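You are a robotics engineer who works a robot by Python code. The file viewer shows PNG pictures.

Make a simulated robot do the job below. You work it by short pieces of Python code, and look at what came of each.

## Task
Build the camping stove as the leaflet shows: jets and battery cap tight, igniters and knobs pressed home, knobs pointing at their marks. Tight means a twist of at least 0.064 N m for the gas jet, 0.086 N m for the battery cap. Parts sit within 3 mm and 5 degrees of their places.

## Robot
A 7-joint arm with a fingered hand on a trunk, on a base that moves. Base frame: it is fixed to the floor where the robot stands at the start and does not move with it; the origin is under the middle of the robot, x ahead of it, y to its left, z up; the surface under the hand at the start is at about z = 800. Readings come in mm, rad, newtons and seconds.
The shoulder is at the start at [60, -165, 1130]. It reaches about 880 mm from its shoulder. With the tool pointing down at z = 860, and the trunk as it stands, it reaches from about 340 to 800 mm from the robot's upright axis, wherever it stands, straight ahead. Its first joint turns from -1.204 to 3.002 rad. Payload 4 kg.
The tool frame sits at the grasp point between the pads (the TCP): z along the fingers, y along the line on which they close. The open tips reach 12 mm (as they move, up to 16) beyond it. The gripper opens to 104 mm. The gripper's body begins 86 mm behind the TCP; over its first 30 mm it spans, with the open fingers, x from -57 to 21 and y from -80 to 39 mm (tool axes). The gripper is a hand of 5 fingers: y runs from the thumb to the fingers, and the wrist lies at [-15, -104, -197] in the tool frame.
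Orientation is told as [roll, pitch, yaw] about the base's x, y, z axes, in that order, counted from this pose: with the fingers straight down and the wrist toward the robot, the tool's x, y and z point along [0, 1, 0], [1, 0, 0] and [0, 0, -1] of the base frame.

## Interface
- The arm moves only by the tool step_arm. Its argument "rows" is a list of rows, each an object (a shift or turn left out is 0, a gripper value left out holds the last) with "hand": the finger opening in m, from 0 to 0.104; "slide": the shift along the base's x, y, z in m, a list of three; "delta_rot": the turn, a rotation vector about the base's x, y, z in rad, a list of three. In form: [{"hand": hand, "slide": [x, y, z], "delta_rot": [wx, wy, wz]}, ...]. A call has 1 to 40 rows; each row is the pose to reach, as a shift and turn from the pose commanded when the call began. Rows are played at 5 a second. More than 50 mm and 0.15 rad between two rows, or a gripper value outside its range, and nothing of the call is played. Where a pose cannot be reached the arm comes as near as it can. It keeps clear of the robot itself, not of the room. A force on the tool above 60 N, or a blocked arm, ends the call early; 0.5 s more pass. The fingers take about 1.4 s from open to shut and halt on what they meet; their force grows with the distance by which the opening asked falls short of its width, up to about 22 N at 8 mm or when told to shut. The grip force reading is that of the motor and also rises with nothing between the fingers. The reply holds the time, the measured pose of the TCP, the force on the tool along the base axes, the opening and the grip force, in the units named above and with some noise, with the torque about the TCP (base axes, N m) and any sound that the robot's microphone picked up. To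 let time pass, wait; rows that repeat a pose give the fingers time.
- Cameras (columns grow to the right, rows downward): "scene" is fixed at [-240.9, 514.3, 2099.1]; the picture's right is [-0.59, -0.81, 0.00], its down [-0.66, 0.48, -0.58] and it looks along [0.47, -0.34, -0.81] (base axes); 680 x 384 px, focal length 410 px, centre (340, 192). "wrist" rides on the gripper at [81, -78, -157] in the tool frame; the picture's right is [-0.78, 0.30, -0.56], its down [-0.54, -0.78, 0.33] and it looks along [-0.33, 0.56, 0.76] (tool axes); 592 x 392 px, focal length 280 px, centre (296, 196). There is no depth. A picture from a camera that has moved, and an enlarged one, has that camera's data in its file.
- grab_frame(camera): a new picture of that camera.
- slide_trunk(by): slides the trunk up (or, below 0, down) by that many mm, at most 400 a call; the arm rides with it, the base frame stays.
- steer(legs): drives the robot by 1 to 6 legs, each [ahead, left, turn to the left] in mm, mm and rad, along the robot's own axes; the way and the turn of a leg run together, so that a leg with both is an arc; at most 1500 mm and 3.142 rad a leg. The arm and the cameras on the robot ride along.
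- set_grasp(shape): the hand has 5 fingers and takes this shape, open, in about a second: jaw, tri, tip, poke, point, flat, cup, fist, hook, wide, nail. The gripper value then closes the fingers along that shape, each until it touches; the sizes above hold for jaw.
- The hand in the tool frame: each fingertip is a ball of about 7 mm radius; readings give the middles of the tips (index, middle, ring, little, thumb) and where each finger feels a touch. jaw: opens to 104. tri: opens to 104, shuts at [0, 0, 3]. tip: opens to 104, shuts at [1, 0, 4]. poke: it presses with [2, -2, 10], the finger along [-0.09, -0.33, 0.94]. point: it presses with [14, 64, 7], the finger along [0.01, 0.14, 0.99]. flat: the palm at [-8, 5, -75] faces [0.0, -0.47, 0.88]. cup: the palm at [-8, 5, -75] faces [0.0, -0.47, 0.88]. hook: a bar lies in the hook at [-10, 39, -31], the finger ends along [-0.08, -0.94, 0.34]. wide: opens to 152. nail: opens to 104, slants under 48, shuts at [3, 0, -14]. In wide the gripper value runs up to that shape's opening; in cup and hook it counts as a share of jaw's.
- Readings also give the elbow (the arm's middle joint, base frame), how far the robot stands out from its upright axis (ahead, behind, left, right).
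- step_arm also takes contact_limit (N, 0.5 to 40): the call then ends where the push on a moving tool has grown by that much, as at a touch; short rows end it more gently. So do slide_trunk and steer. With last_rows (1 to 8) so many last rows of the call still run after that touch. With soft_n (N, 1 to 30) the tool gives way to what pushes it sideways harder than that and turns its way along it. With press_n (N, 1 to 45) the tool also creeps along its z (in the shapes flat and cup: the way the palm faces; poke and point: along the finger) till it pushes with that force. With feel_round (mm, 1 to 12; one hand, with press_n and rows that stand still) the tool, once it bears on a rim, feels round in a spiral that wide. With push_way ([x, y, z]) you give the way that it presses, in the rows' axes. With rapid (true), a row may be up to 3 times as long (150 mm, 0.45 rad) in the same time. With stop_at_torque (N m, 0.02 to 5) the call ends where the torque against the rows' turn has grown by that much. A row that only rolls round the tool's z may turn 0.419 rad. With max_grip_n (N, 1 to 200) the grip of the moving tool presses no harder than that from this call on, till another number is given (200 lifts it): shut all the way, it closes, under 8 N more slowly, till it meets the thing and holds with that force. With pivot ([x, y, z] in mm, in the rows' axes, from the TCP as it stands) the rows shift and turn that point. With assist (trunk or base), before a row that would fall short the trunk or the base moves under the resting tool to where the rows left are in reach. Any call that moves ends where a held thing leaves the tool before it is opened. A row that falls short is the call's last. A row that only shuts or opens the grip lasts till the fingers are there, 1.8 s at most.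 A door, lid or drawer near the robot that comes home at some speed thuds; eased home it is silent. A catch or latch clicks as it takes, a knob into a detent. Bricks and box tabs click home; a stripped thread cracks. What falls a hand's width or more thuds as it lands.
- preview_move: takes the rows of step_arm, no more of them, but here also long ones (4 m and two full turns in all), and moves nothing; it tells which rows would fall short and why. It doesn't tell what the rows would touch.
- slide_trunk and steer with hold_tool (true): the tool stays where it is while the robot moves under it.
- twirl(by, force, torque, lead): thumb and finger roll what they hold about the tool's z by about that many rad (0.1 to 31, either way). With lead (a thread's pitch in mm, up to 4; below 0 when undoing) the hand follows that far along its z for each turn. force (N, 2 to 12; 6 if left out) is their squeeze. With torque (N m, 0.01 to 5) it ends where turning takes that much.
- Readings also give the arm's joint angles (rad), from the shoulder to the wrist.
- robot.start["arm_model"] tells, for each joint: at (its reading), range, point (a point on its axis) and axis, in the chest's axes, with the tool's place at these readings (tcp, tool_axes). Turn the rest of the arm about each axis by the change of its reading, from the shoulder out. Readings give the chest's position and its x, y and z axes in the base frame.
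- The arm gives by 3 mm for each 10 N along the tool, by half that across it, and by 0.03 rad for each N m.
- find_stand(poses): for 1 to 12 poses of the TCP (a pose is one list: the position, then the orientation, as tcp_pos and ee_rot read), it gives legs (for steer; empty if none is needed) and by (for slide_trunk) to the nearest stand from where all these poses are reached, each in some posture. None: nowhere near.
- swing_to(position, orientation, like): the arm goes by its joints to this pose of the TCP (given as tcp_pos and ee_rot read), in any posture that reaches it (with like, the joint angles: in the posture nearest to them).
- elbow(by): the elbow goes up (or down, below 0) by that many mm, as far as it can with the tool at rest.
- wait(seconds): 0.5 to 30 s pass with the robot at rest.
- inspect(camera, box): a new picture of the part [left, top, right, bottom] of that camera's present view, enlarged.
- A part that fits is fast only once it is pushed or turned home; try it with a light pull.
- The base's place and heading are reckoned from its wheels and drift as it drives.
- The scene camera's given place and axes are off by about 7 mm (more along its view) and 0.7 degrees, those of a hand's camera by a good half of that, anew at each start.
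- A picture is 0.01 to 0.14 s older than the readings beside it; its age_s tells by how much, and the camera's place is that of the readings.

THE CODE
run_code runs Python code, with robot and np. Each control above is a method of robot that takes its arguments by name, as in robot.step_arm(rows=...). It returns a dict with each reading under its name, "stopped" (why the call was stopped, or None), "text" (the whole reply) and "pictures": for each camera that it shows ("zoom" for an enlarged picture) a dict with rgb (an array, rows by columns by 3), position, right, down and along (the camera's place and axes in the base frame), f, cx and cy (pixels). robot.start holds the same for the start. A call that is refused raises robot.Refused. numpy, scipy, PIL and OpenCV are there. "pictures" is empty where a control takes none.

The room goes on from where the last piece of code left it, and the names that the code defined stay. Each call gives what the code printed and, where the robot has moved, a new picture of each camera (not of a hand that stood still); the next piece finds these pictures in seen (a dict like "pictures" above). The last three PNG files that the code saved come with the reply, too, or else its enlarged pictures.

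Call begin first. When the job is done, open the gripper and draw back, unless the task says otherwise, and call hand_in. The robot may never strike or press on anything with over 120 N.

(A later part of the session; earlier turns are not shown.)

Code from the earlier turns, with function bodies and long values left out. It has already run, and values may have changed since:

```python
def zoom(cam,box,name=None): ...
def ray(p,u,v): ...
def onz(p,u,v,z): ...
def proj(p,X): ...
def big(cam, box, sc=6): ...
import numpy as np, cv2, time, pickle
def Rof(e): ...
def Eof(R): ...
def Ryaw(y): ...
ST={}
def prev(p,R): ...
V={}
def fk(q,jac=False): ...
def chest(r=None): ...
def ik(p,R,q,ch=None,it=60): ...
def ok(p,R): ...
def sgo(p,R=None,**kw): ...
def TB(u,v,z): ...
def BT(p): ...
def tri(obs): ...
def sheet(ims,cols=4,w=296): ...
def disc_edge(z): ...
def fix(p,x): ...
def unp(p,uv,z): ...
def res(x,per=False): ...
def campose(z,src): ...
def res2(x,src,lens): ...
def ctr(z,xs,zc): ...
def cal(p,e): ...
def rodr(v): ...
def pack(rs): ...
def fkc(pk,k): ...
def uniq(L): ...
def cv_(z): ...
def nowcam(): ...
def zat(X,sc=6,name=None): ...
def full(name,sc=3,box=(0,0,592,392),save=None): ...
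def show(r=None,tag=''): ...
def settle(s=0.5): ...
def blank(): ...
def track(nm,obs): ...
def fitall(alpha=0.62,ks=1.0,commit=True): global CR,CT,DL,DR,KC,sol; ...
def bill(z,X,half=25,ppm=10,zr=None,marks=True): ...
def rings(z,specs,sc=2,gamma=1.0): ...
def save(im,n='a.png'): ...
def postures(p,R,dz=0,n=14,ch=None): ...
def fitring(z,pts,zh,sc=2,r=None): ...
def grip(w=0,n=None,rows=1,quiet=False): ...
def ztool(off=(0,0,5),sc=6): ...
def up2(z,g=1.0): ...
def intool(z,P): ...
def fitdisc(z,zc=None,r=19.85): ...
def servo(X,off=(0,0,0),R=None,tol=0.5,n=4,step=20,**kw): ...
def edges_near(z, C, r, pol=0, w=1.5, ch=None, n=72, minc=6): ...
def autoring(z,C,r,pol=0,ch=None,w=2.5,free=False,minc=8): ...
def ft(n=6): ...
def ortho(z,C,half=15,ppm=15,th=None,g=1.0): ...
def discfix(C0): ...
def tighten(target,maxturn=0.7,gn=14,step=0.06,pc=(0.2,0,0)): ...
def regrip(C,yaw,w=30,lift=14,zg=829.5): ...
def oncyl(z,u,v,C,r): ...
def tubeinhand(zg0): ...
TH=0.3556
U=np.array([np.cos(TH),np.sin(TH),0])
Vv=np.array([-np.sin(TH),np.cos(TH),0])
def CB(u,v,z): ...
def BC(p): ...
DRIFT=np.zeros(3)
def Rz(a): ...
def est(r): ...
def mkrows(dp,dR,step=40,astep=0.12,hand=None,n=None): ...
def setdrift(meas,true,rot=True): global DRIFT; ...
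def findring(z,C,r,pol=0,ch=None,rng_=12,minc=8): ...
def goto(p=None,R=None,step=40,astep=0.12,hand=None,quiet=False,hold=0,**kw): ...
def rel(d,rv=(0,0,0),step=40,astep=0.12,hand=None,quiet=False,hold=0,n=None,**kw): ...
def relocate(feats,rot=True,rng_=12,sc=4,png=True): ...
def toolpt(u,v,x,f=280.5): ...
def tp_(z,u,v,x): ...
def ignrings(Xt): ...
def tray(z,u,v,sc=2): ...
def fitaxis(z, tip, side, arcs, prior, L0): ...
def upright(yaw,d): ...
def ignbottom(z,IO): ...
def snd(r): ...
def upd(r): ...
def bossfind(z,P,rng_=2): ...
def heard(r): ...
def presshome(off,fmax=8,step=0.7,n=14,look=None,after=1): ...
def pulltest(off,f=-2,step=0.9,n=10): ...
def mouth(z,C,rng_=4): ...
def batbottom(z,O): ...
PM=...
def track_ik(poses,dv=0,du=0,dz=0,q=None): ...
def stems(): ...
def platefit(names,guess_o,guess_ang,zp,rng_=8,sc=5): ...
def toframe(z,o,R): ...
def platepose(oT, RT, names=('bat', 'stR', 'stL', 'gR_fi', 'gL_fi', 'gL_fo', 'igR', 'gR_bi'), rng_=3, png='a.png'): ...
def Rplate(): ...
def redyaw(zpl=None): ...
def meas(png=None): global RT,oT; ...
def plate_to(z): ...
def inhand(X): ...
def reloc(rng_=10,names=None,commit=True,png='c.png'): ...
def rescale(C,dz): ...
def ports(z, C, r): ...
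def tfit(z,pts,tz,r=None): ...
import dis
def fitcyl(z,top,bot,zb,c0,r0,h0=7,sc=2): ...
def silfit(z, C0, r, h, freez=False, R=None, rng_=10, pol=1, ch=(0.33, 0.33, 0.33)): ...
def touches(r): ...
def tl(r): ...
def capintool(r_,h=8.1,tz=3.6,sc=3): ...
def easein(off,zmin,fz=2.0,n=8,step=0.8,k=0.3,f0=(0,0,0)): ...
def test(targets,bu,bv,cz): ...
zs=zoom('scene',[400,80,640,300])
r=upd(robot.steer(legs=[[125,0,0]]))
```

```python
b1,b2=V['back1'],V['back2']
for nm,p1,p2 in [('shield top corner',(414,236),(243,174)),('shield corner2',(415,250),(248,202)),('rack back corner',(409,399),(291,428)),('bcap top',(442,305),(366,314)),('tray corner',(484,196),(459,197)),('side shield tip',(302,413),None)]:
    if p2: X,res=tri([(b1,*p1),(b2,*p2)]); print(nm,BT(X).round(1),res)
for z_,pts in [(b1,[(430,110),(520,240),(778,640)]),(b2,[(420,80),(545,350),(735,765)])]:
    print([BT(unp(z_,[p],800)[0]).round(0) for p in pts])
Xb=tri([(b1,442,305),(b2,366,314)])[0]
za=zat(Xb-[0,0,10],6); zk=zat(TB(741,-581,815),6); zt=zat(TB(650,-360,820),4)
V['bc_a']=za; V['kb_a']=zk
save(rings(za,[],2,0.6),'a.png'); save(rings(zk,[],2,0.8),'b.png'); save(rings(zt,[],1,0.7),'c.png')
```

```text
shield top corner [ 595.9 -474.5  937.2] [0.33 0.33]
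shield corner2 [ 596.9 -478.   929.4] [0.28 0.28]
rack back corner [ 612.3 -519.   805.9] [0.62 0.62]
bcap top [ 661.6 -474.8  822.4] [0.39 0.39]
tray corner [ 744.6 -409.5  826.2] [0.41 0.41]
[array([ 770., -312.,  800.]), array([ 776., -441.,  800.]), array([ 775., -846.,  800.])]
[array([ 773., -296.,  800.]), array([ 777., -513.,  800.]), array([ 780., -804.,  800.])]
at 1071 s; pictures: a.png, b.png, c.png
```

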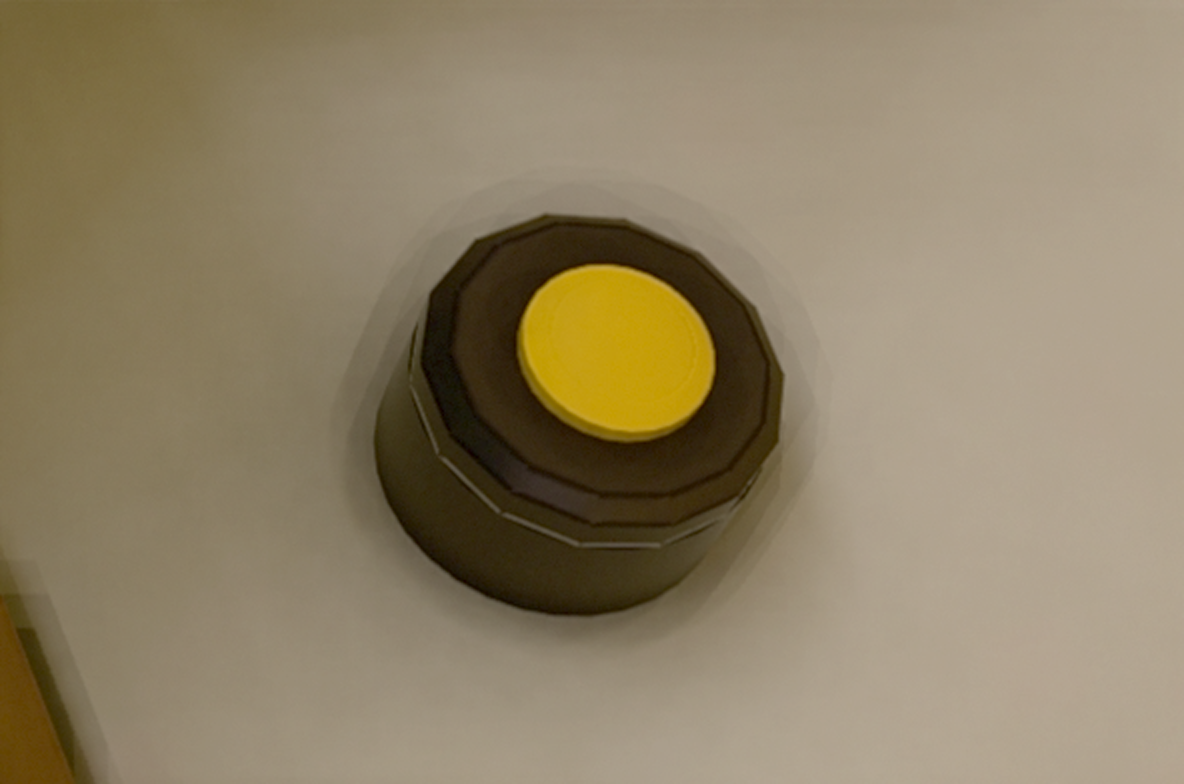

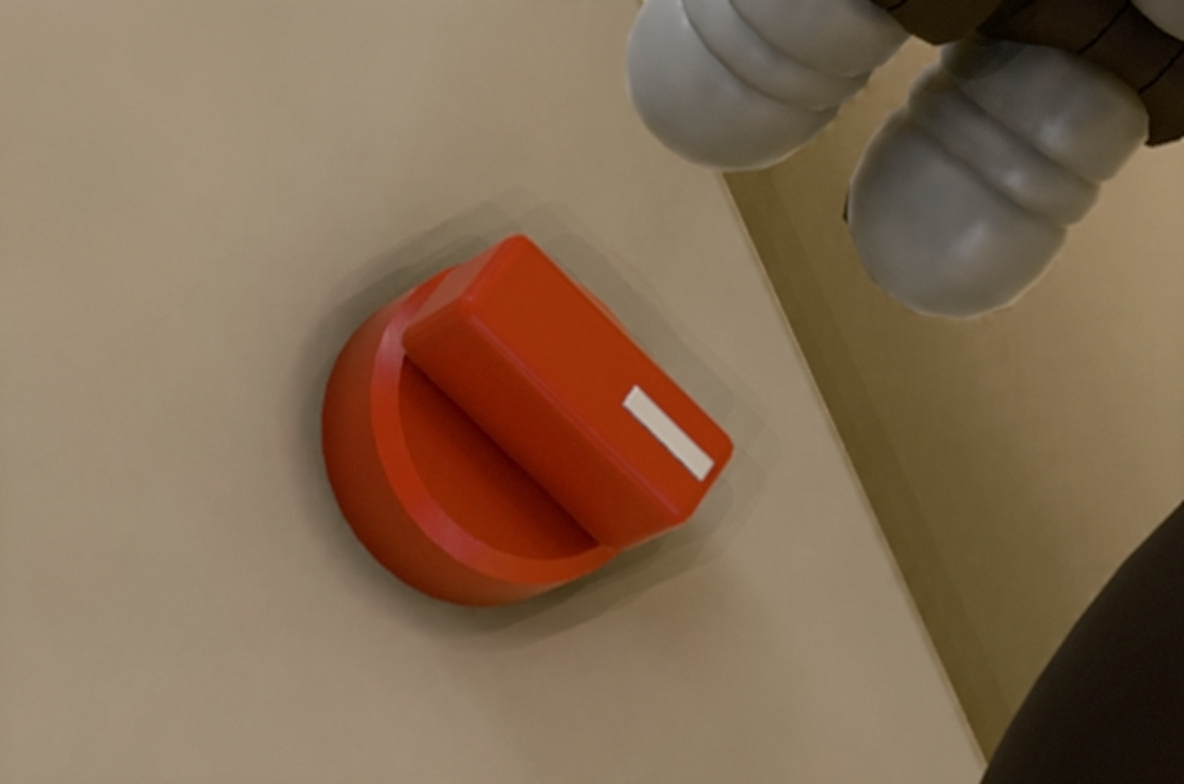

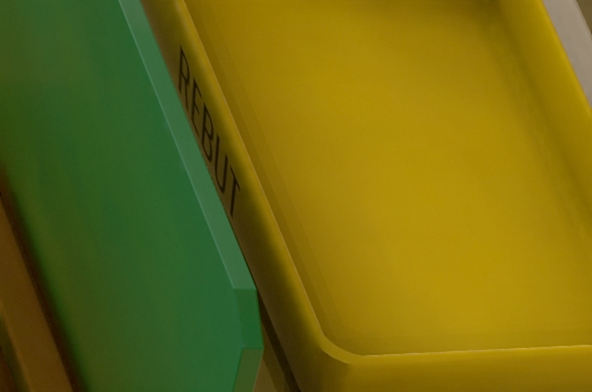

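```python
za=V['bc_a']
yel=fitring(za,[(605,264),(550,282),(521,330),(535,385),(585,425),(650,430),(705,400),(716,355),(690,300),(650,272)],822.4); print('yellow',yel,BT(np.r_[yel[0][:2],0]))
for zb in (799.5,800.5,801.5):
    bot=fitring(za,[(376,440),(388,500),(425,555),(480,595),(550,614),(620,611),(680,582)],zb); print('bottom',zb,bot,BT(np.r_[bot[0][:2],0]))
Rb=Ryaw(TH+1.3)
grip(48,quiet=True)
print(ok(TB(661,-500,900),Rb),ok(TB(661,-475,818),Rb))
sgo(TB(665,-540,940),Rb,quiet=True); sgo(TB(662,-500,880),Rb,quiet=True); settle()
z=zat(Xb-[0,0,10],5); V['bc_b']=z
save(rings(z,[(np.r_[yel[0][:2],822.4],yel[0][2])],2,0.6),'a.png')
```

```text
yellow (array([ 785.75, -214.9 ,    8.19]), np.float64(0.18)) [ 661.78 -475.02    0.  ]
bottom 799.5 (array([ 785.39, -215.6 ,   15.12]), np.float64(0.06)) [ 661.19 -475.55    0.  ]
bottom 800.5 (array([ 785.17, -216.1 ,   15.06]), np.float64(0.06)) [ 660.82 -475.94    0.  ]
bottom 801.5 (array([ 784.96, -216.6 ,   15.01]), np.float64(0.06)) [ 660.44 -476.33    0.  ]
True True
at 1075 s; pictures: scene, wrist, a.png
```

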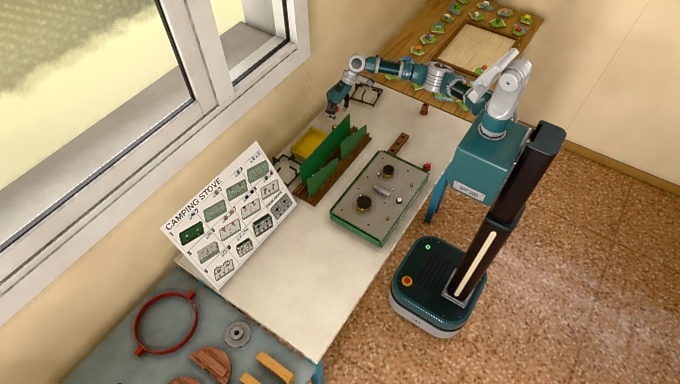

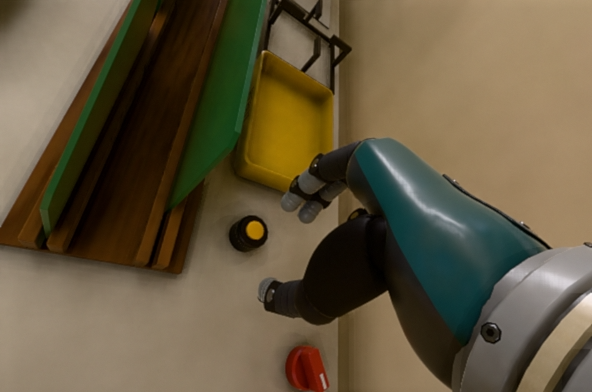

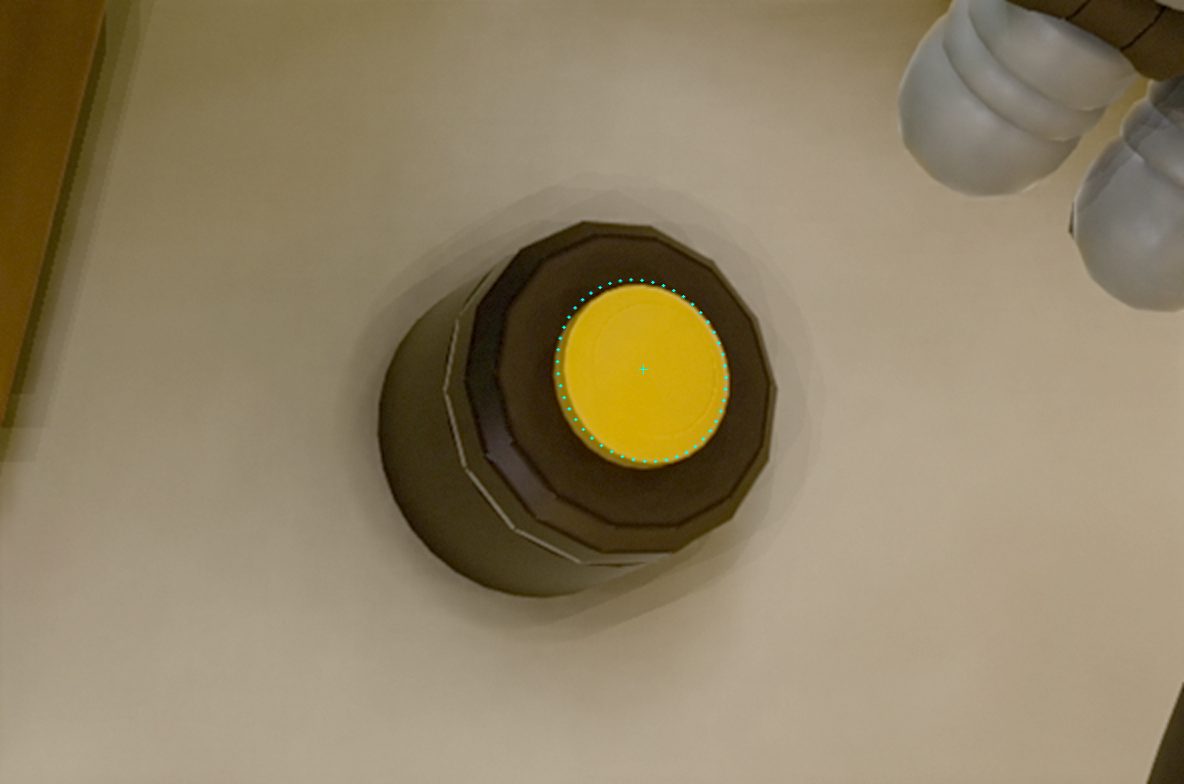

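```python
Cb=np.r_[yel[0][:2],822.4]
servo((Cb[0],Cb[1],845),(0.5,-0.3,3.6),Rb,n=3,contact_limit=3)
z=ztool((0,0,22),6); a=findring(z,Cb,8.0,-1,[.7,.7,0],rng_=3); print(a,a[0]-Cb); Cb=a[0].copy()
save(rings(z,[(Cb,a[1])],1,0.6),'b.png')
servo((Cb[0],Cb[1],813.5),(0.5,-0.3,3.6),Rb,n=4,step=5,contact_limit=2)
z=ztool((0,0,5),3); save(rings(z,[(Cb,8)],1,0.6),'a.png')
```

```text
servo 2 err [-1.43  0.4   0.41] rot [ 1.64  2.89 -0.54] mrad
(array([ 786.04, -215.07,  822.4 ]), np.float64(7.98), 72) [ 0.29 -0.17  0.  ]
servo 3 err [ 0.36 -0.17  0.33] rot [ 2.81  1.8  -2.37] mrad
at 1086 s; pictures: scene, wrist, b.png, a.png
```

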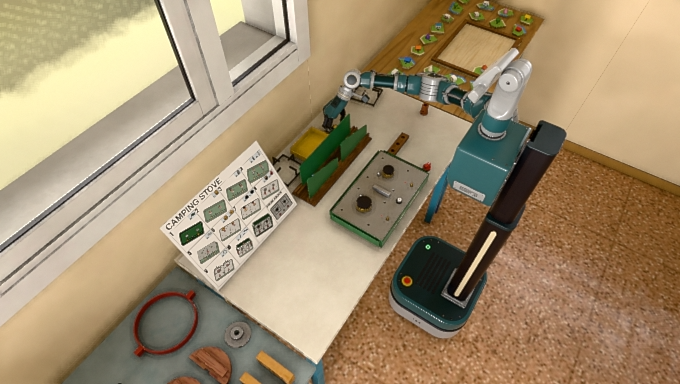

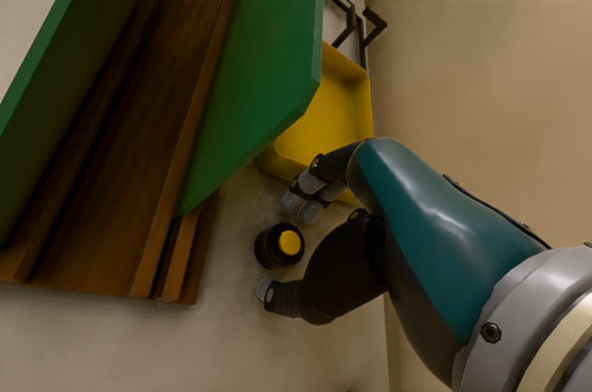

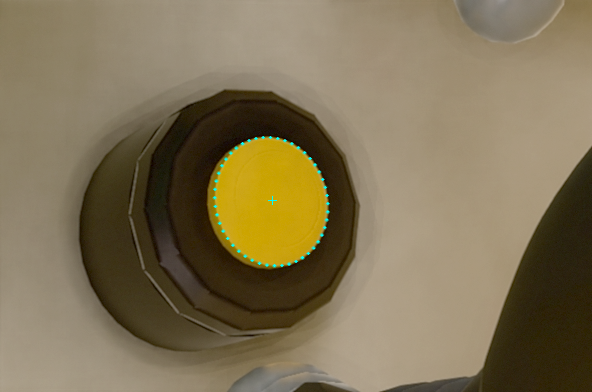

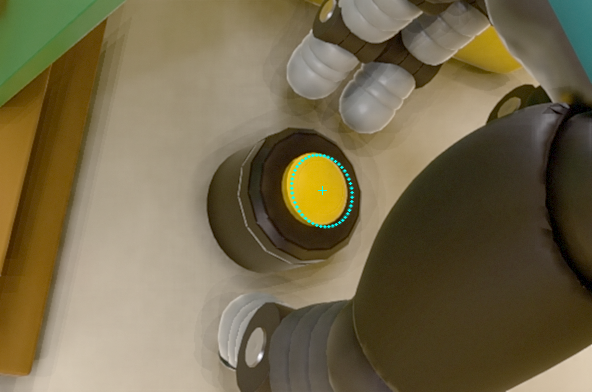

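```python
r=grip(0,4,quiet=True); tl(r); r=grip(0,9,quiet=True); r=settle(); tl(r); zg=ST['p'][2]
r=rel((0,0,25),step=8,quiet=True); r=settle(); tl(r)
z=ztool((0,0,5),6); V['bc_h']=z
save(rings(z,[],2,0.6),'a.png'); print(zg)
```

```text
1087.6 816.7 [0.02, 0.09, 0.02] 25.5 2.5 [[6.5, 13.2, 4.4], [-4.7, 14.5, 4.4], [0.2, -14.6, 3.4]] [[9.0, 19.7, 4.0], [-9.5, 19.2, 4.1], [-0.7, -21.5, 2.6]]
1088.8 816.7 [-0.19, 0.05, -0.13] 24.6 6.0 [[7.8, 14.9, 4.0], [-5.1, 14.2, 3.9], [1.5, -14.8, 3.9]] [[8.9, 20.5, 4.0], [-9.1, 19.3, 3.6], [-0.7, -21.5, 2.6]]
1090.3 841.7 [-0.03, -0.11, -0.28] 24.6 6.0 [[7.3, 14.4, 3.3], [-5.4, 14.0, 3.3], [1.0, -15.8, 3.4]] [[8.9, 20.5, 4.0], [-9.1, 19.3, 3.6], [-0.7, -21.5, 2.6]]
816.7416572359602
at 1090 s; pictures: scene, wrist, a.png
```

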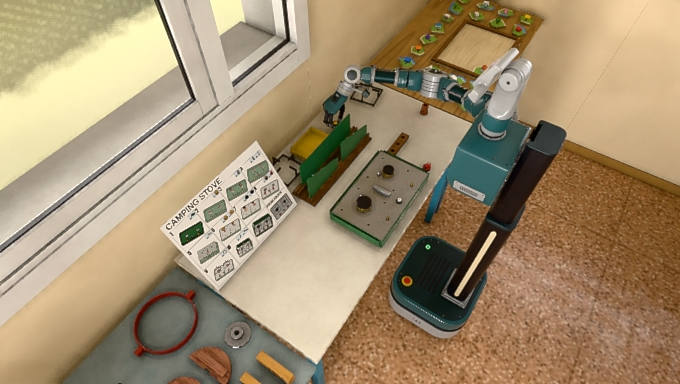

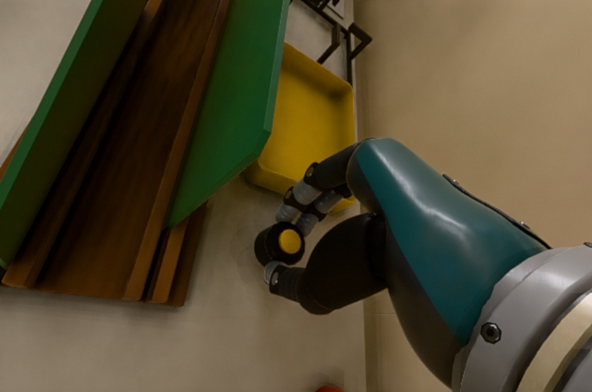

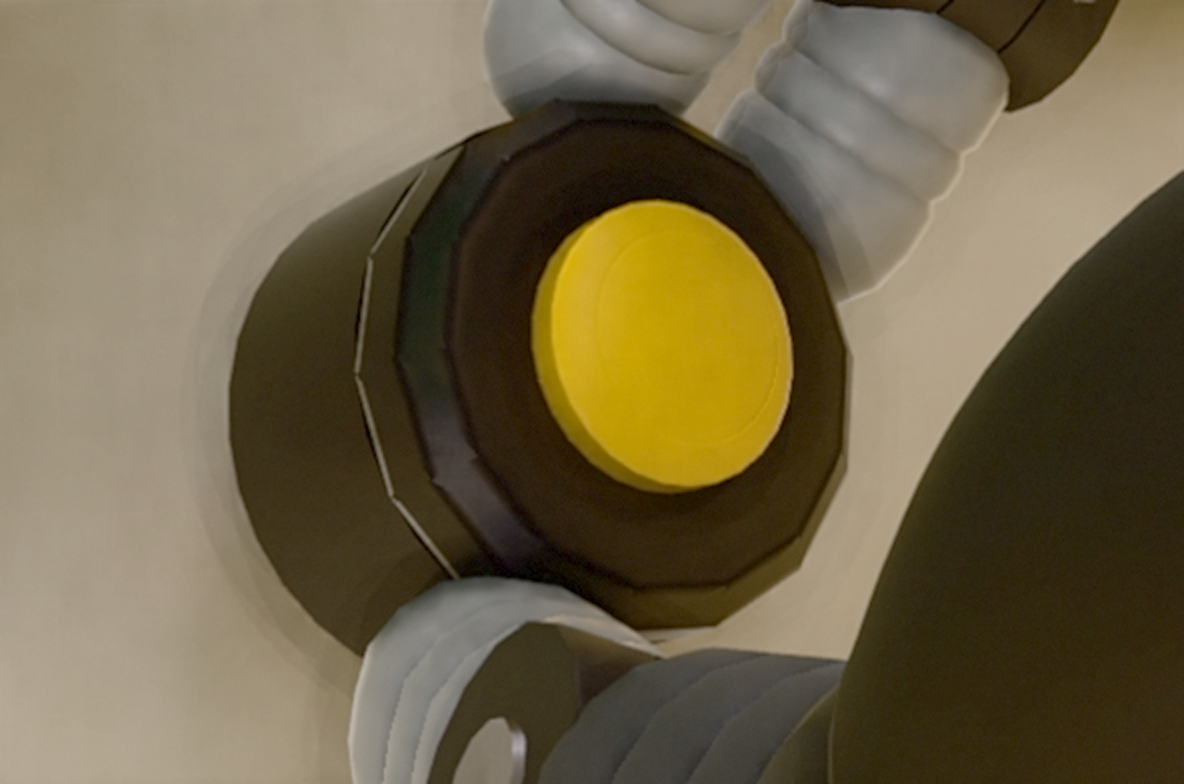

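```python
z=V['bc_h']
print(tfit(z,[(655,200),(590,225),(555,290),(556,360),(590,435),(660,482),(735,472),(780,420),(792,355),(770,280),(715,218)],-5.7))
print(tfit(z,[(320,218),(265,275),(237,345),(230,410),(243,485),(285,585),(350,648)],16.2,15.05))
sgo(TB(662,-560,850),Rb,quiet=True)
sgo(TB(620,-620,960),Ryaw(TH+0.9),quiet=True)
r=sgo(TB(450,-560,1000),Ryaw(TH+0.4),quiet=True); tl(r)
```

```text
(array([1.75, 0.03, 7.9 ]), np.float64(0.05))
(array([ 2.6 , -0.97]), np.float64(0.1))
1094.2 1002.8 None 24.3 6.0 [[7.0, 14.8, 4.1], [-5.8, 13.9, 3.1], [1.5, -15.0, 3.1]] [[8.1, 19.3, 3.9], [-8.9, 17.7, 3.3], [-0.7, -21.5, 2.6]]
at 1094 s; pictures: scene, wrist
```

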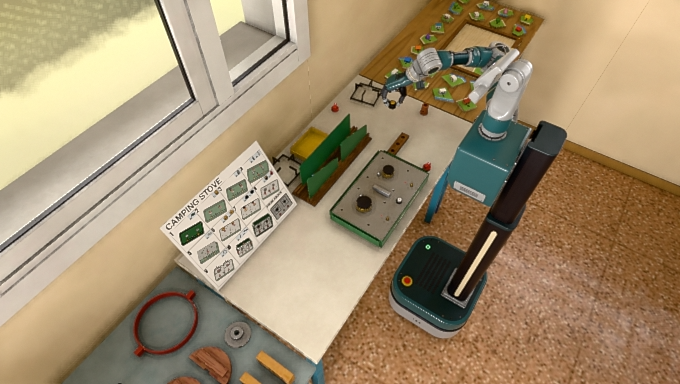

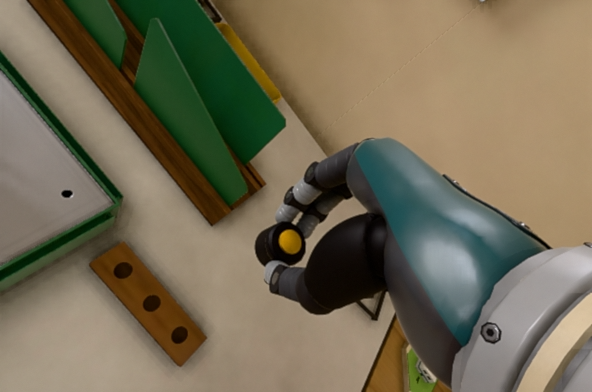

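```python
def yawrange(p,bu,bv,cz,y0=0.3):
    c,C=chest(); b=BT(c); ch=(c+(bu-b[0])*U+(bv-b[1])*Vv+[0,0,cz-c[2]],C)
    q0,e,m,j,pts=ik(p,Ryaw(TH+y0),np.array(ST['r']['joint angles']),ch); out=[]
    if e>2: return None
    for sg in (1,-1):
        q=q0.copy(); y=y0
        while abs(y)<2.6:
            q,e,m,j,pts=ik(p,Ryaw(TH+y+sg*0.2),q,ch,it=30)
            if e>2 or m<0.08: break
            y+=sg*0.2
        out.append((round(y,1),j))
    return out
for bu,bv,cz in [(-228,-100,990),(-228,-100,1150),(-228,-200,1150),(-280,-100,1150),(-280,-100,1060),(-300,-200,1060)]:
    print(bu,bv,cz,[yawrange(CB(-99,v,868),bu,bv,cz) for v in (90,0,-90)])
```

```text
-228 -100 990 [[(2.7, 6), (-1.9, 7)], [(2.7, 6), (-1.9, 7)], [(2.5, 6), (-2.1, 7)]]
-228 -100 1150 [[(2.7, 6), (-1.3, 7)], [(2.7, 6), (-1.5, 7)], [(2.7, 6), (-1.9, 7)]]
-228 -200 1150 [[(2.7, 6), (-1.3, 7)], [(2.7, 6), (-1.3, 7)], [(2.7, 6), (-1.5, 7)]]
-280 -100 1150 [[(2.7, 6), (-1.7, 7)], [(2.7, 6), (-1.9, 7)], [(2.7, 6), (-2.1, 7)]]
-280 -100 1060 [[(2.7, 6), (-1.9, 7)], [(2.7, 6), (-1.9, 7)], [(2.7, 6), (-2.1, 7)]]
-300 -200 1060 [[(2.7, 6), (-1.9, 7)], [(2.7, 6), (-1.9, 7)], [(2.7, 6), (-2.1, 7)]]
at 1094 s; pictures: none, as the robot has not moved
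```

```python
rel((0,0,40),quiet=True)
r=upd(robot.steer(legs=[[-260,0,0],[0,260,0]])); tl(r); print(BT(np.r_[r['robot x, y, heading'][:2],0]), BC(ST['p']))
r=upd(robot.slide_trunk(by=-90)); tl(r)
sgo(CB(-100,-35,935),Ryaw(TH+0.4),quiet=True); settle()
dz=reloc(14); print(DRIFT)
```

```text
1098.8 1042.0 None 24.2 6.3 [[7.3, 15.4, 4.3], [-6.5, 13.9, 3.9], [1.0, -16.0, 2.7]] [[8.1, 19.3, 3.9], [-8.2, 18.3, 4.6], [-0.7, -21.5, 2.6]]
[-264.29 -129.7     0.  ] [-149.95  -29.31 1042.04]
1100.3 951.9 None 24.2 6.0 [[6.2, 15.5, 4.5], [-7.0, 14.3, 4.0], [2.0, -14.9, 2.6]] [[8.1, 19.3, 3.9], [-8.2, 18.3, 4.6], [-0.7, -21.5, 2.6]]
['gL_fo', 'gL_fi', 'gL_bo', 'gL_bi'] dz 1.28
drift [  6.25 -10.26  -8.38] res [ 0.01 -0.03  0.03 -0.04  0.06  0.07 -0.1   0.  ]
[  6.25 -10.26  -0.01]
at 1102 s; pictures: scene, wrist, c.png
```

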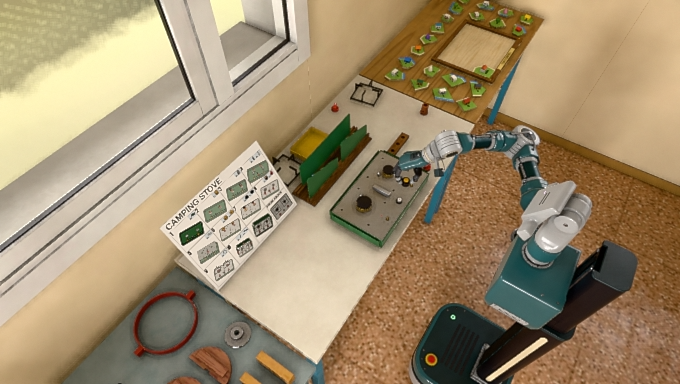

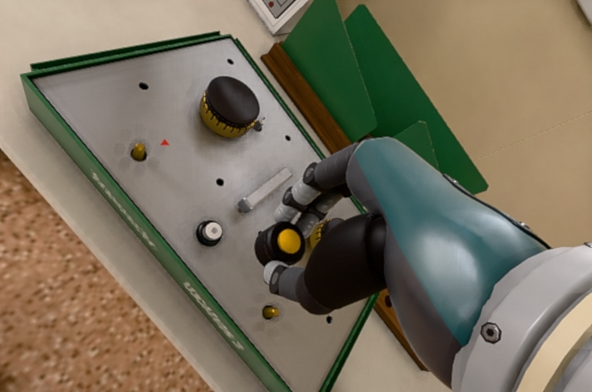

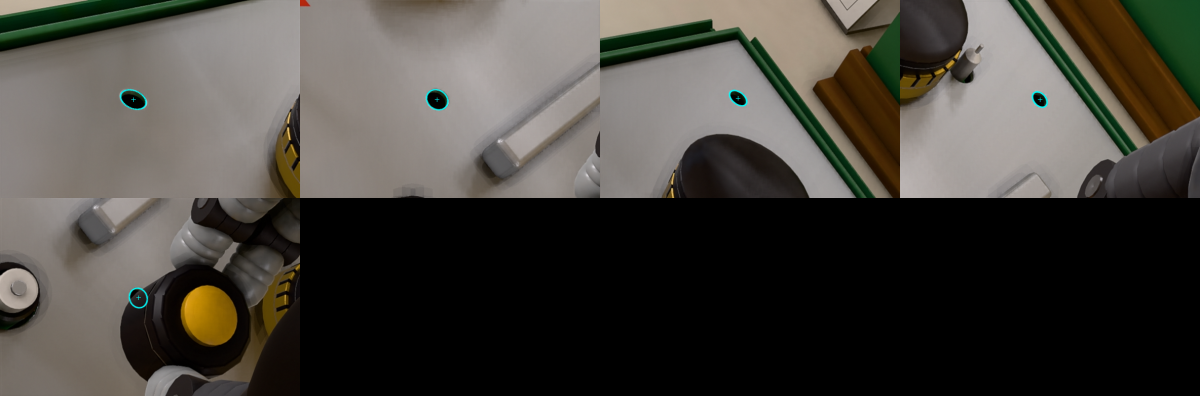

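```python
Rb=Ryaw(TH+1.5)
P=CB(-98.6,0,905)+Rb@np.array([-28,5,0]); print(BC(P))
sgo(P,Rb,quiet=True); settle()
dz=reloc(6,png=None)
z=zat(CB(-98.6,0,858),6); V['bt']=z
save(rings(z,[(CB(-98.6,0,856-dz),10.5),(CB(-98.6,0,864-dz),7,(255,0,255))],2,0.6),'a.png')
z=ztool((0,0,5),6); V['bc_h2']=z
save(rings(z,[],2,0.6),'b.png')
```

```text
[-70.32   3.01 905.  ]
['gL_fo', 'gR_bi'] dz 0
drift [ 8.81 -9.06 -6.8 ] res [ 0.88 -0.67 -0.88  0.67]
at 1105 s; pictures: scene, wrist, a.png, b.png
```

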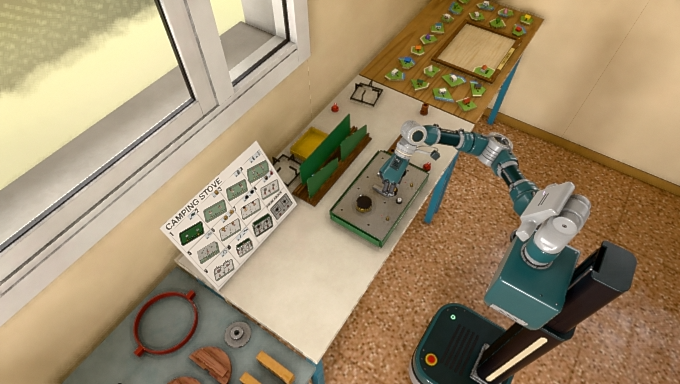

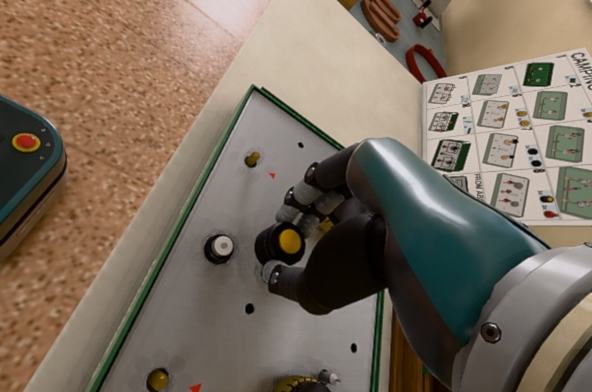

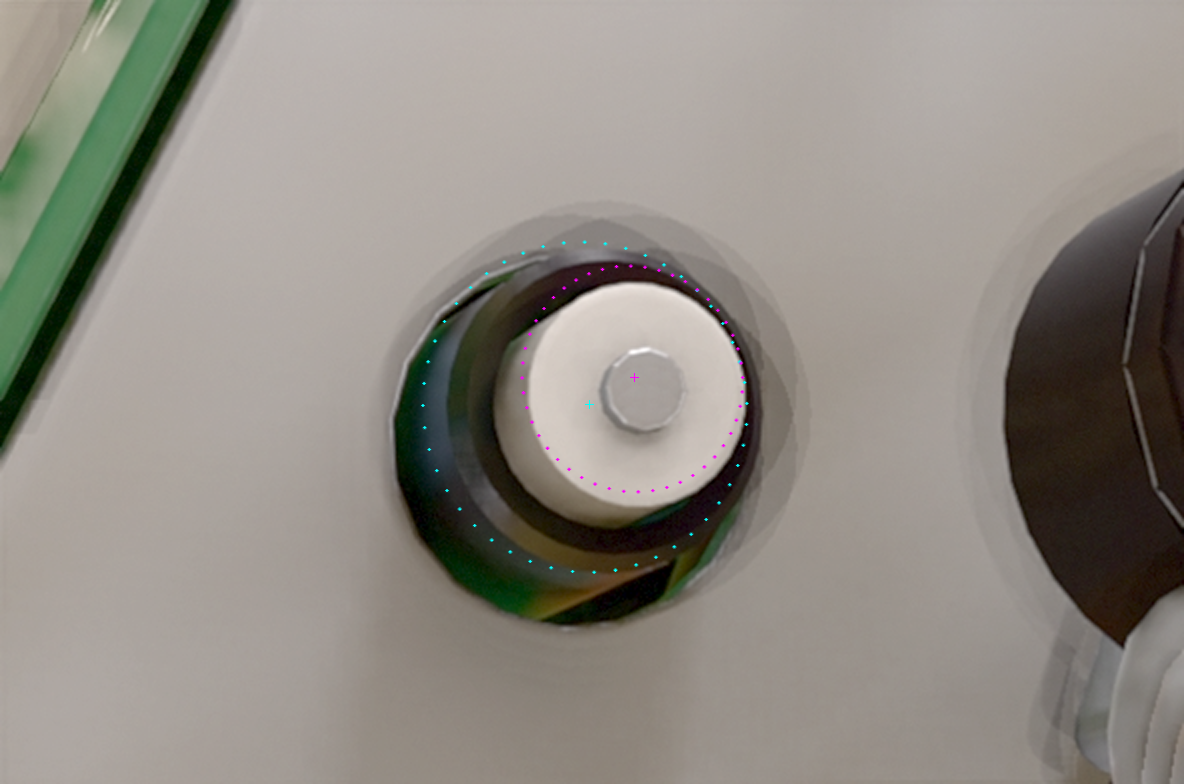

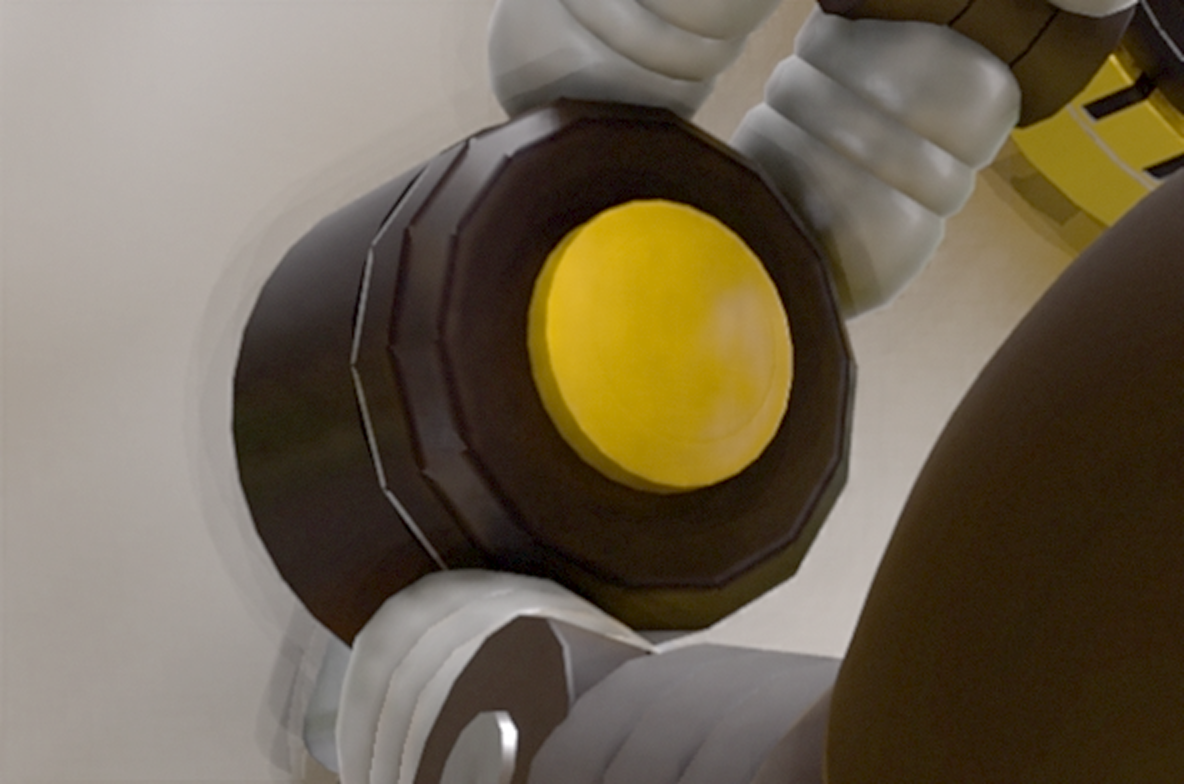

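```python
print(PM)
_inh=inhand
def reloc2(names,rng_=5,png='c.png'):
    global inhand
    inhand=lambda C: zat is None or not (8<proj(nowcam(),C)[0]<584 and 8<proj(nowcam(),C)[1]<384)
    try: return reloc(rng_,names,True,png)
    finally: inhand=_inh
dz=reloc2(['gL_fo','gR_fi','gR_bi'])
z=V['bc_h2']
top=[(655,199),(588,222),(550,290),(551,360),(586,435),(658,482),(735,473),(780,422),(792,355),(770,280),(715,218)]
bot=[(320,222),(265,282),(238,350),(233,415),(246,488),(285,582),(345,640)]
for tz in (-5.7,-6.7,-7.7): print(tz,tfit(z,top,tz))
for tz in (16.2,17,18): print(tz,tfit(z,bot,tz,15.05))
```

```text
{'burnR': (0, -90, 16.35), 'burnL': (0, 90, 16.35), 'bat': (-98.05, 0, 11.95), 'stR': (-102, -90, 6.5), 'stL': (-102, 90, 6.5), 'igR': (26.9, -62.9, 6), 'igL': (26.9, 62.9, 6), 'gL_fo': (-57, 147, 4.2), 'gL_fi': (-57, 33, 4.2), 'gL_bo': (57, 147, 4.2), 'gL_bi': (57, 33, 4.2), 'gR_fo': (-57, -147, 4.2), 'gR_fi': (-57, -33, 4.2), 'gR_bo': (57, -147, 4.2), 'gR_bi': (57, -33, 4.2)}
['gL_fo', 'gR_fi', 'gR_bi'] dz 2.3
drift [  7.53 -10.87  -8.19] res [-0.07  0.19  0.36 -0.08 -0.29 -0.11]
-5.7 (array([ 1.87, -0.03,  8.  ]), np.float64(0.04))
-6.7 (array([ 2.36, -0.55,  7.95]), np.float64(0.03))
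-7.7 (array([ 2.86, -1.07,  7.9 ]), np.float64(0.03))
16.2 (array([ 2.42, -0.9 ]), np.float64(0.1))
17 (array([ 2.15, -0.58]), np.float64(0.1))
18 (array([ 1.81, -0.18]), np.float64(0.1))
at 1105 s; pictures: c.png
```

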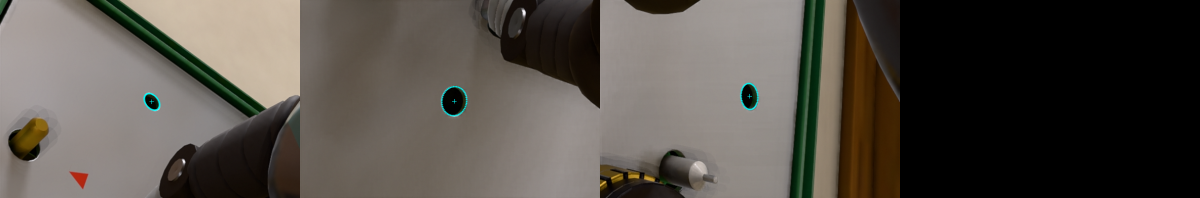

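```python
z=zat(CB(-98.6,0,856),6); V['bt']=z
a=findring(z,CB(-98.6,0,864-dz),7,-1,rng_=3); print('battery top',BC(a[0]),a[1:])
b=findring(z,CB(-98.05,0,848-dz),11.95,1,rng_=3); print('plate hole',BC(b[0]),b[1:])
save(rings(z,[(CB(-98.3,0,856-dz),10.5),(CB(-98.3,0,857.5-dz),9.3,(0,255,0)),(a[0],a[1],(255,0,255)),(b[0],b[1],(255,255,0))],2,0.5),'a.png')
```

```text
battery top [-99.2   -1.11 861.7 ] (np.float64(6.97), 70)
plate hole [-97.72  -0.2  845.7 ] (np.float64(12.09), 55)
at 1105 s; pictures: a.png
```

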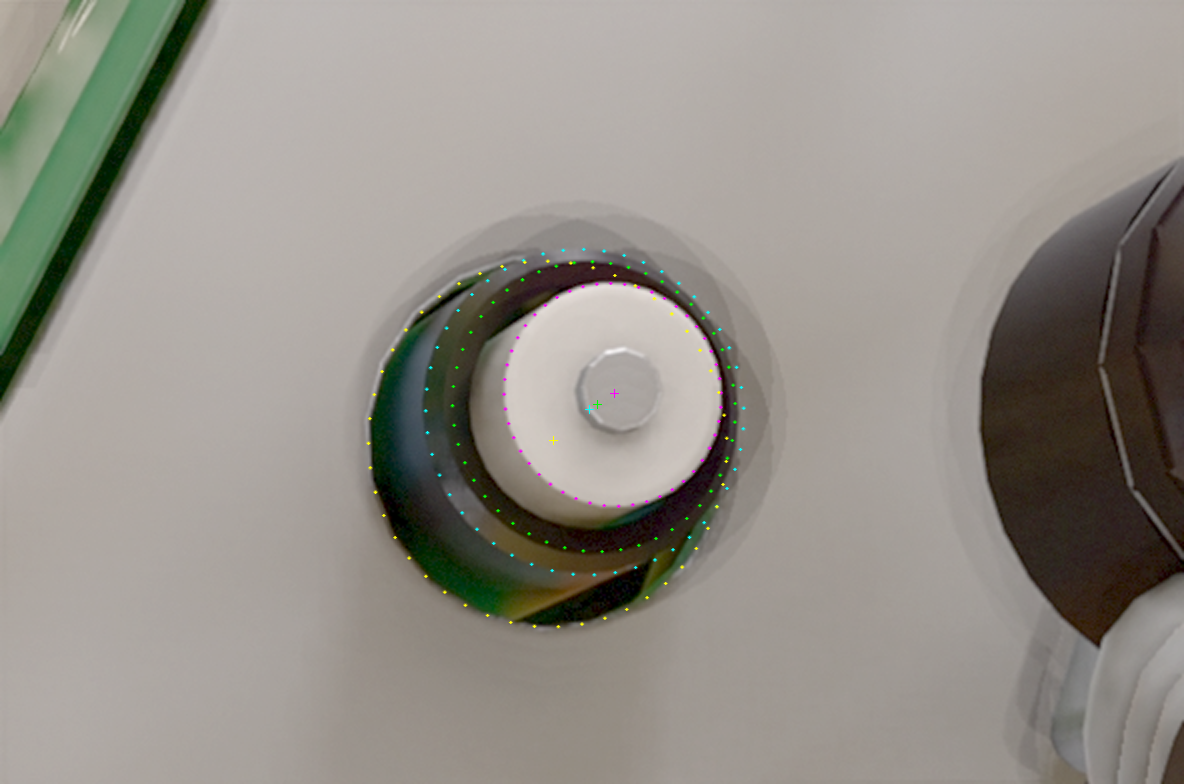

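```python
offB=np.array([1.9,-0.2,17.7]); CT=np.array([-98.3,0])
goto(CB(*CT,878)-Rb@offB,Rb,step=20,quiet=True)
servo(CB(*CT,867),offB,Rb,tol=0.4,n=4,contact_limit=3)
f0=ft(2); print(f0)
r=rel((0,0,-22),step=2,contact_limit=2.5,quiet=True); r=settle(); print(BC(ST['p']+ST['R']@offB)+[0,0,dz]); tl(r)
z=ztool((0,0,10),5); save(rings(z,[],2,0.6),'a.png')
```

```text
servo 3 err [ 0.32 -1.59 -0.82] rot [-1.91 -2.51  3.62] mrad
(array([-0.22, -0.12, -0.01]), array([ 0.01, -0.  , -0.01]), np.float64(0.0))
 t 1113.9 p [ 320.5 -166.7  871.8] e [ 0.   -0.    1.85] raw [315.7, -157.7, 872.1] F [0.8, -1.6, 0.0] T [-0.02, -0.04, 0.02] w 24.7 g 7.6 stop: stopped in row 9: the force on the tool changed by as much as was asked; the commanded pose now lies on the row's line, as far along as the tool got
    | touch: [[7.1, 13.7, 3.0], [-6.2, 13.0, 3.2], -, -, [0.6, -16.2, 2.8]]
    | stops so far: 1, the hardest at 63 N
    | stopped in row 9: the force on the tool changed by as much as was asked; the commanded pose now lies on the row's line, as far along as the tool got
[-98.19   0.01 856.37]
1114.4 871.8 [1.38, -2.32, -0.21] 24.4 9.6 [[7.9, 13.8, 3.0], [-5.8, 12.7, 2.5], [1.1, -16.0, 2.9]] [[9.4, 17.9, 3.5], [-8.8, 17.3, 3.0], [-0.2, -20.8, 3.2]]
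Traceback (most recent call last):
  File "code180", line 6, in <module>
    z=ztool((0,0,10),5); save(rings(z,[],2,0.6),'a.png')
  File "code32", line 6, in ztool
    def ztool(off=(0,0,5),sc=6): return zat(ST['p']+ST['R']@np.array(off,float),sc)
                                        ~~~^^^^^^^^^^^^^^^^^^^^^^^^^^^^^^^^^^^^^^^^
  File "code20", line 16, in zat
    W,H=592,392; u,v=proj(nowcam(),X); tw,th=int(W/sc),int(H/sc)
                          ~~~~~~^^
  File "code20", line 14, in nowcam
    return dict(position=ST['p']+ST['R']@CT,right=Rc[:,0],down=Rc[:,1],along=Rc[:,2],f=280.,cx=296.,cy=196.)
                                 ~~~~~~~^~~
ValueError: matmul: Input operand 1 has a mismatch in its core dimension 0, with gufunc signature (n?,k),(k,m?)->(n?,m?) (size 2 is different from 3)
at 1114 s; pictures: scene, wrist
```

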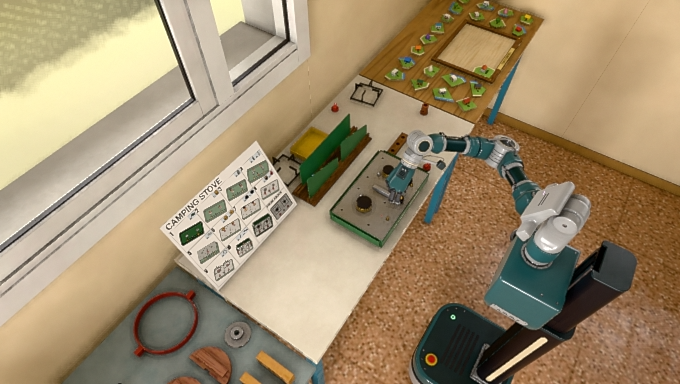

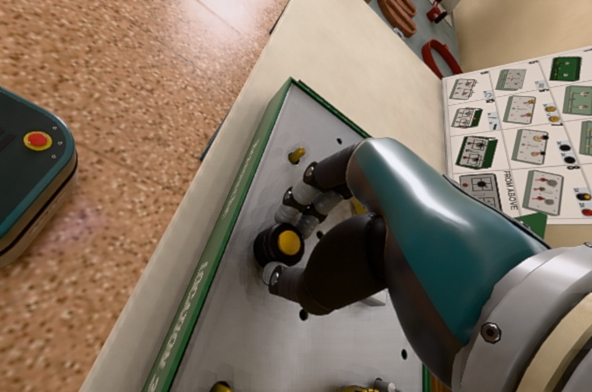

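```python
BTU=np.array([-98.3,0.])
zz=V['bt']; CT=zz['tR'].T@(zz['position']-zz['tp']); print(CT, V['caps1']['tR'].T@(V['caps1']['position']-V['caps1']['tp']))
import types
used=set()
def names(co):
    s_=set(i.argval for i in dis.get_instructions(co) if i.opname=='LOAD_GLOBAL')
    for c_ in co.co_consts:
        if isinstance(c_,types.CodeType): s_|=names(c_)
    return s_
G_=globals()
for k_,f_ in list(G_.items()):
    if isinstance(f_,types.FunctionType) and f_.__globals__ is G_:
        for n_ in names(f_.__code__):
            if n_ in G_ and not callable(G_[n_]) and not isinstance(G_[n_],types.ModuleType): used.add((n_,k_))
from collections import defaultdict
D_=defaultdict(list)
for n_,k_ in used: D_[n_].append(k_)
for n_ in sorted(D_): print(n_,D_[n_][:6])
```

```text
[  77.34  -79.54 -159.23] [  77.34  -79.54 -159.23]
AX ['fkc', 'fk']
C ['campose']
CAL2 ['cal']
CR ['toolpt', 'tray', 'nowcam', 'tp_', 'platepose', 'cv_']
CT ['nowcam', 'tp_', 'platepose', 'cv_', 'fitaxis', 'toolpt']
DL ['fitall', 'cal']
DR ['fitall', 'cal']
DRIFT ['upd', 'setdrift', 'est', 'mkrows']
F ['track', 'fitall']
KC ['est']
LOG ['fitall', 'upd']
M0 ['CB', 'BC', 'est', 'setdrift']
MR ['campose', 'fitall']
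Mt ['fitall', 'campose']
NM ['meas']
P2 ['fitall']
PM ['platepose', 'platefit', 'reloc']
PT ['fkc', 'fk']
PT0 ['plate_to']
PTS ['res2']
Q0 ['fkc', 'fk', 'postures']
QR ['ik', 'postures']
R0 ['Eof', 'Rof']
RT ['Rplate', 'meas']
SIG ['fitall']
ST ['servo', 'show', '_upd', 'redyaw', 'setdrift', 'goto']
STL ['stems']
STR ['stems']
TA ['fk']
TAo ['fkc']
TC ['fkc', 'fk']
TH ['meas', 'yawrange', 'oncyl', 'BT', 'ortho', 'platepose']
TR ['track', 'fitall']
TTL ['stems']
TTR ['stems']
U ['yawrange', 'track_ik', 'test', 'CB', 'BC']
V ['full']
Vv ['CB', 'BC', 'yawrange', 'track_ik', 'test']
Z ['BC', 'CB']
ZPL ['reloc']
c ['campose']
oT ['meas', 'plate_to']
rng ['postures']
robot ['settle', 'redyaw', 'goto', 'cal', 'prev', 'rel']
sol ['fitall']
at 1114 s; pictures: none, as the robot has not moved
```

```python
rel((0.3,-0.6,0),quiet=True); r=settle(); tl(r)
easein(offB,843,fz=2.5,n=12,step=0.8,k=0.25)
z=ztool((0,0,10),5); save(rings(z,[],2,0.6),'a.png')
```

```text
1115.1 870.7 [-0.03, -1.78, -0.84] 23.8 9.2 [[8.6, 13.6, 3.8], [-6.2, 12.8, 3.1], [0.5, -15.8, 3.4]] [[9.4, 17.9, 3.5], [-8.8, 17.3, 3.0], [-0.2, -20.8, 3.2]]
[-98.12  -0.52 853.11] [-0.89 -1.16  0.13] 23.8 []
[-98.78  -1.07 853.  ] [0.49 0.62 2.63] 23.7 []
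at 1118 s; pictures: scene, wrist, a.png
```

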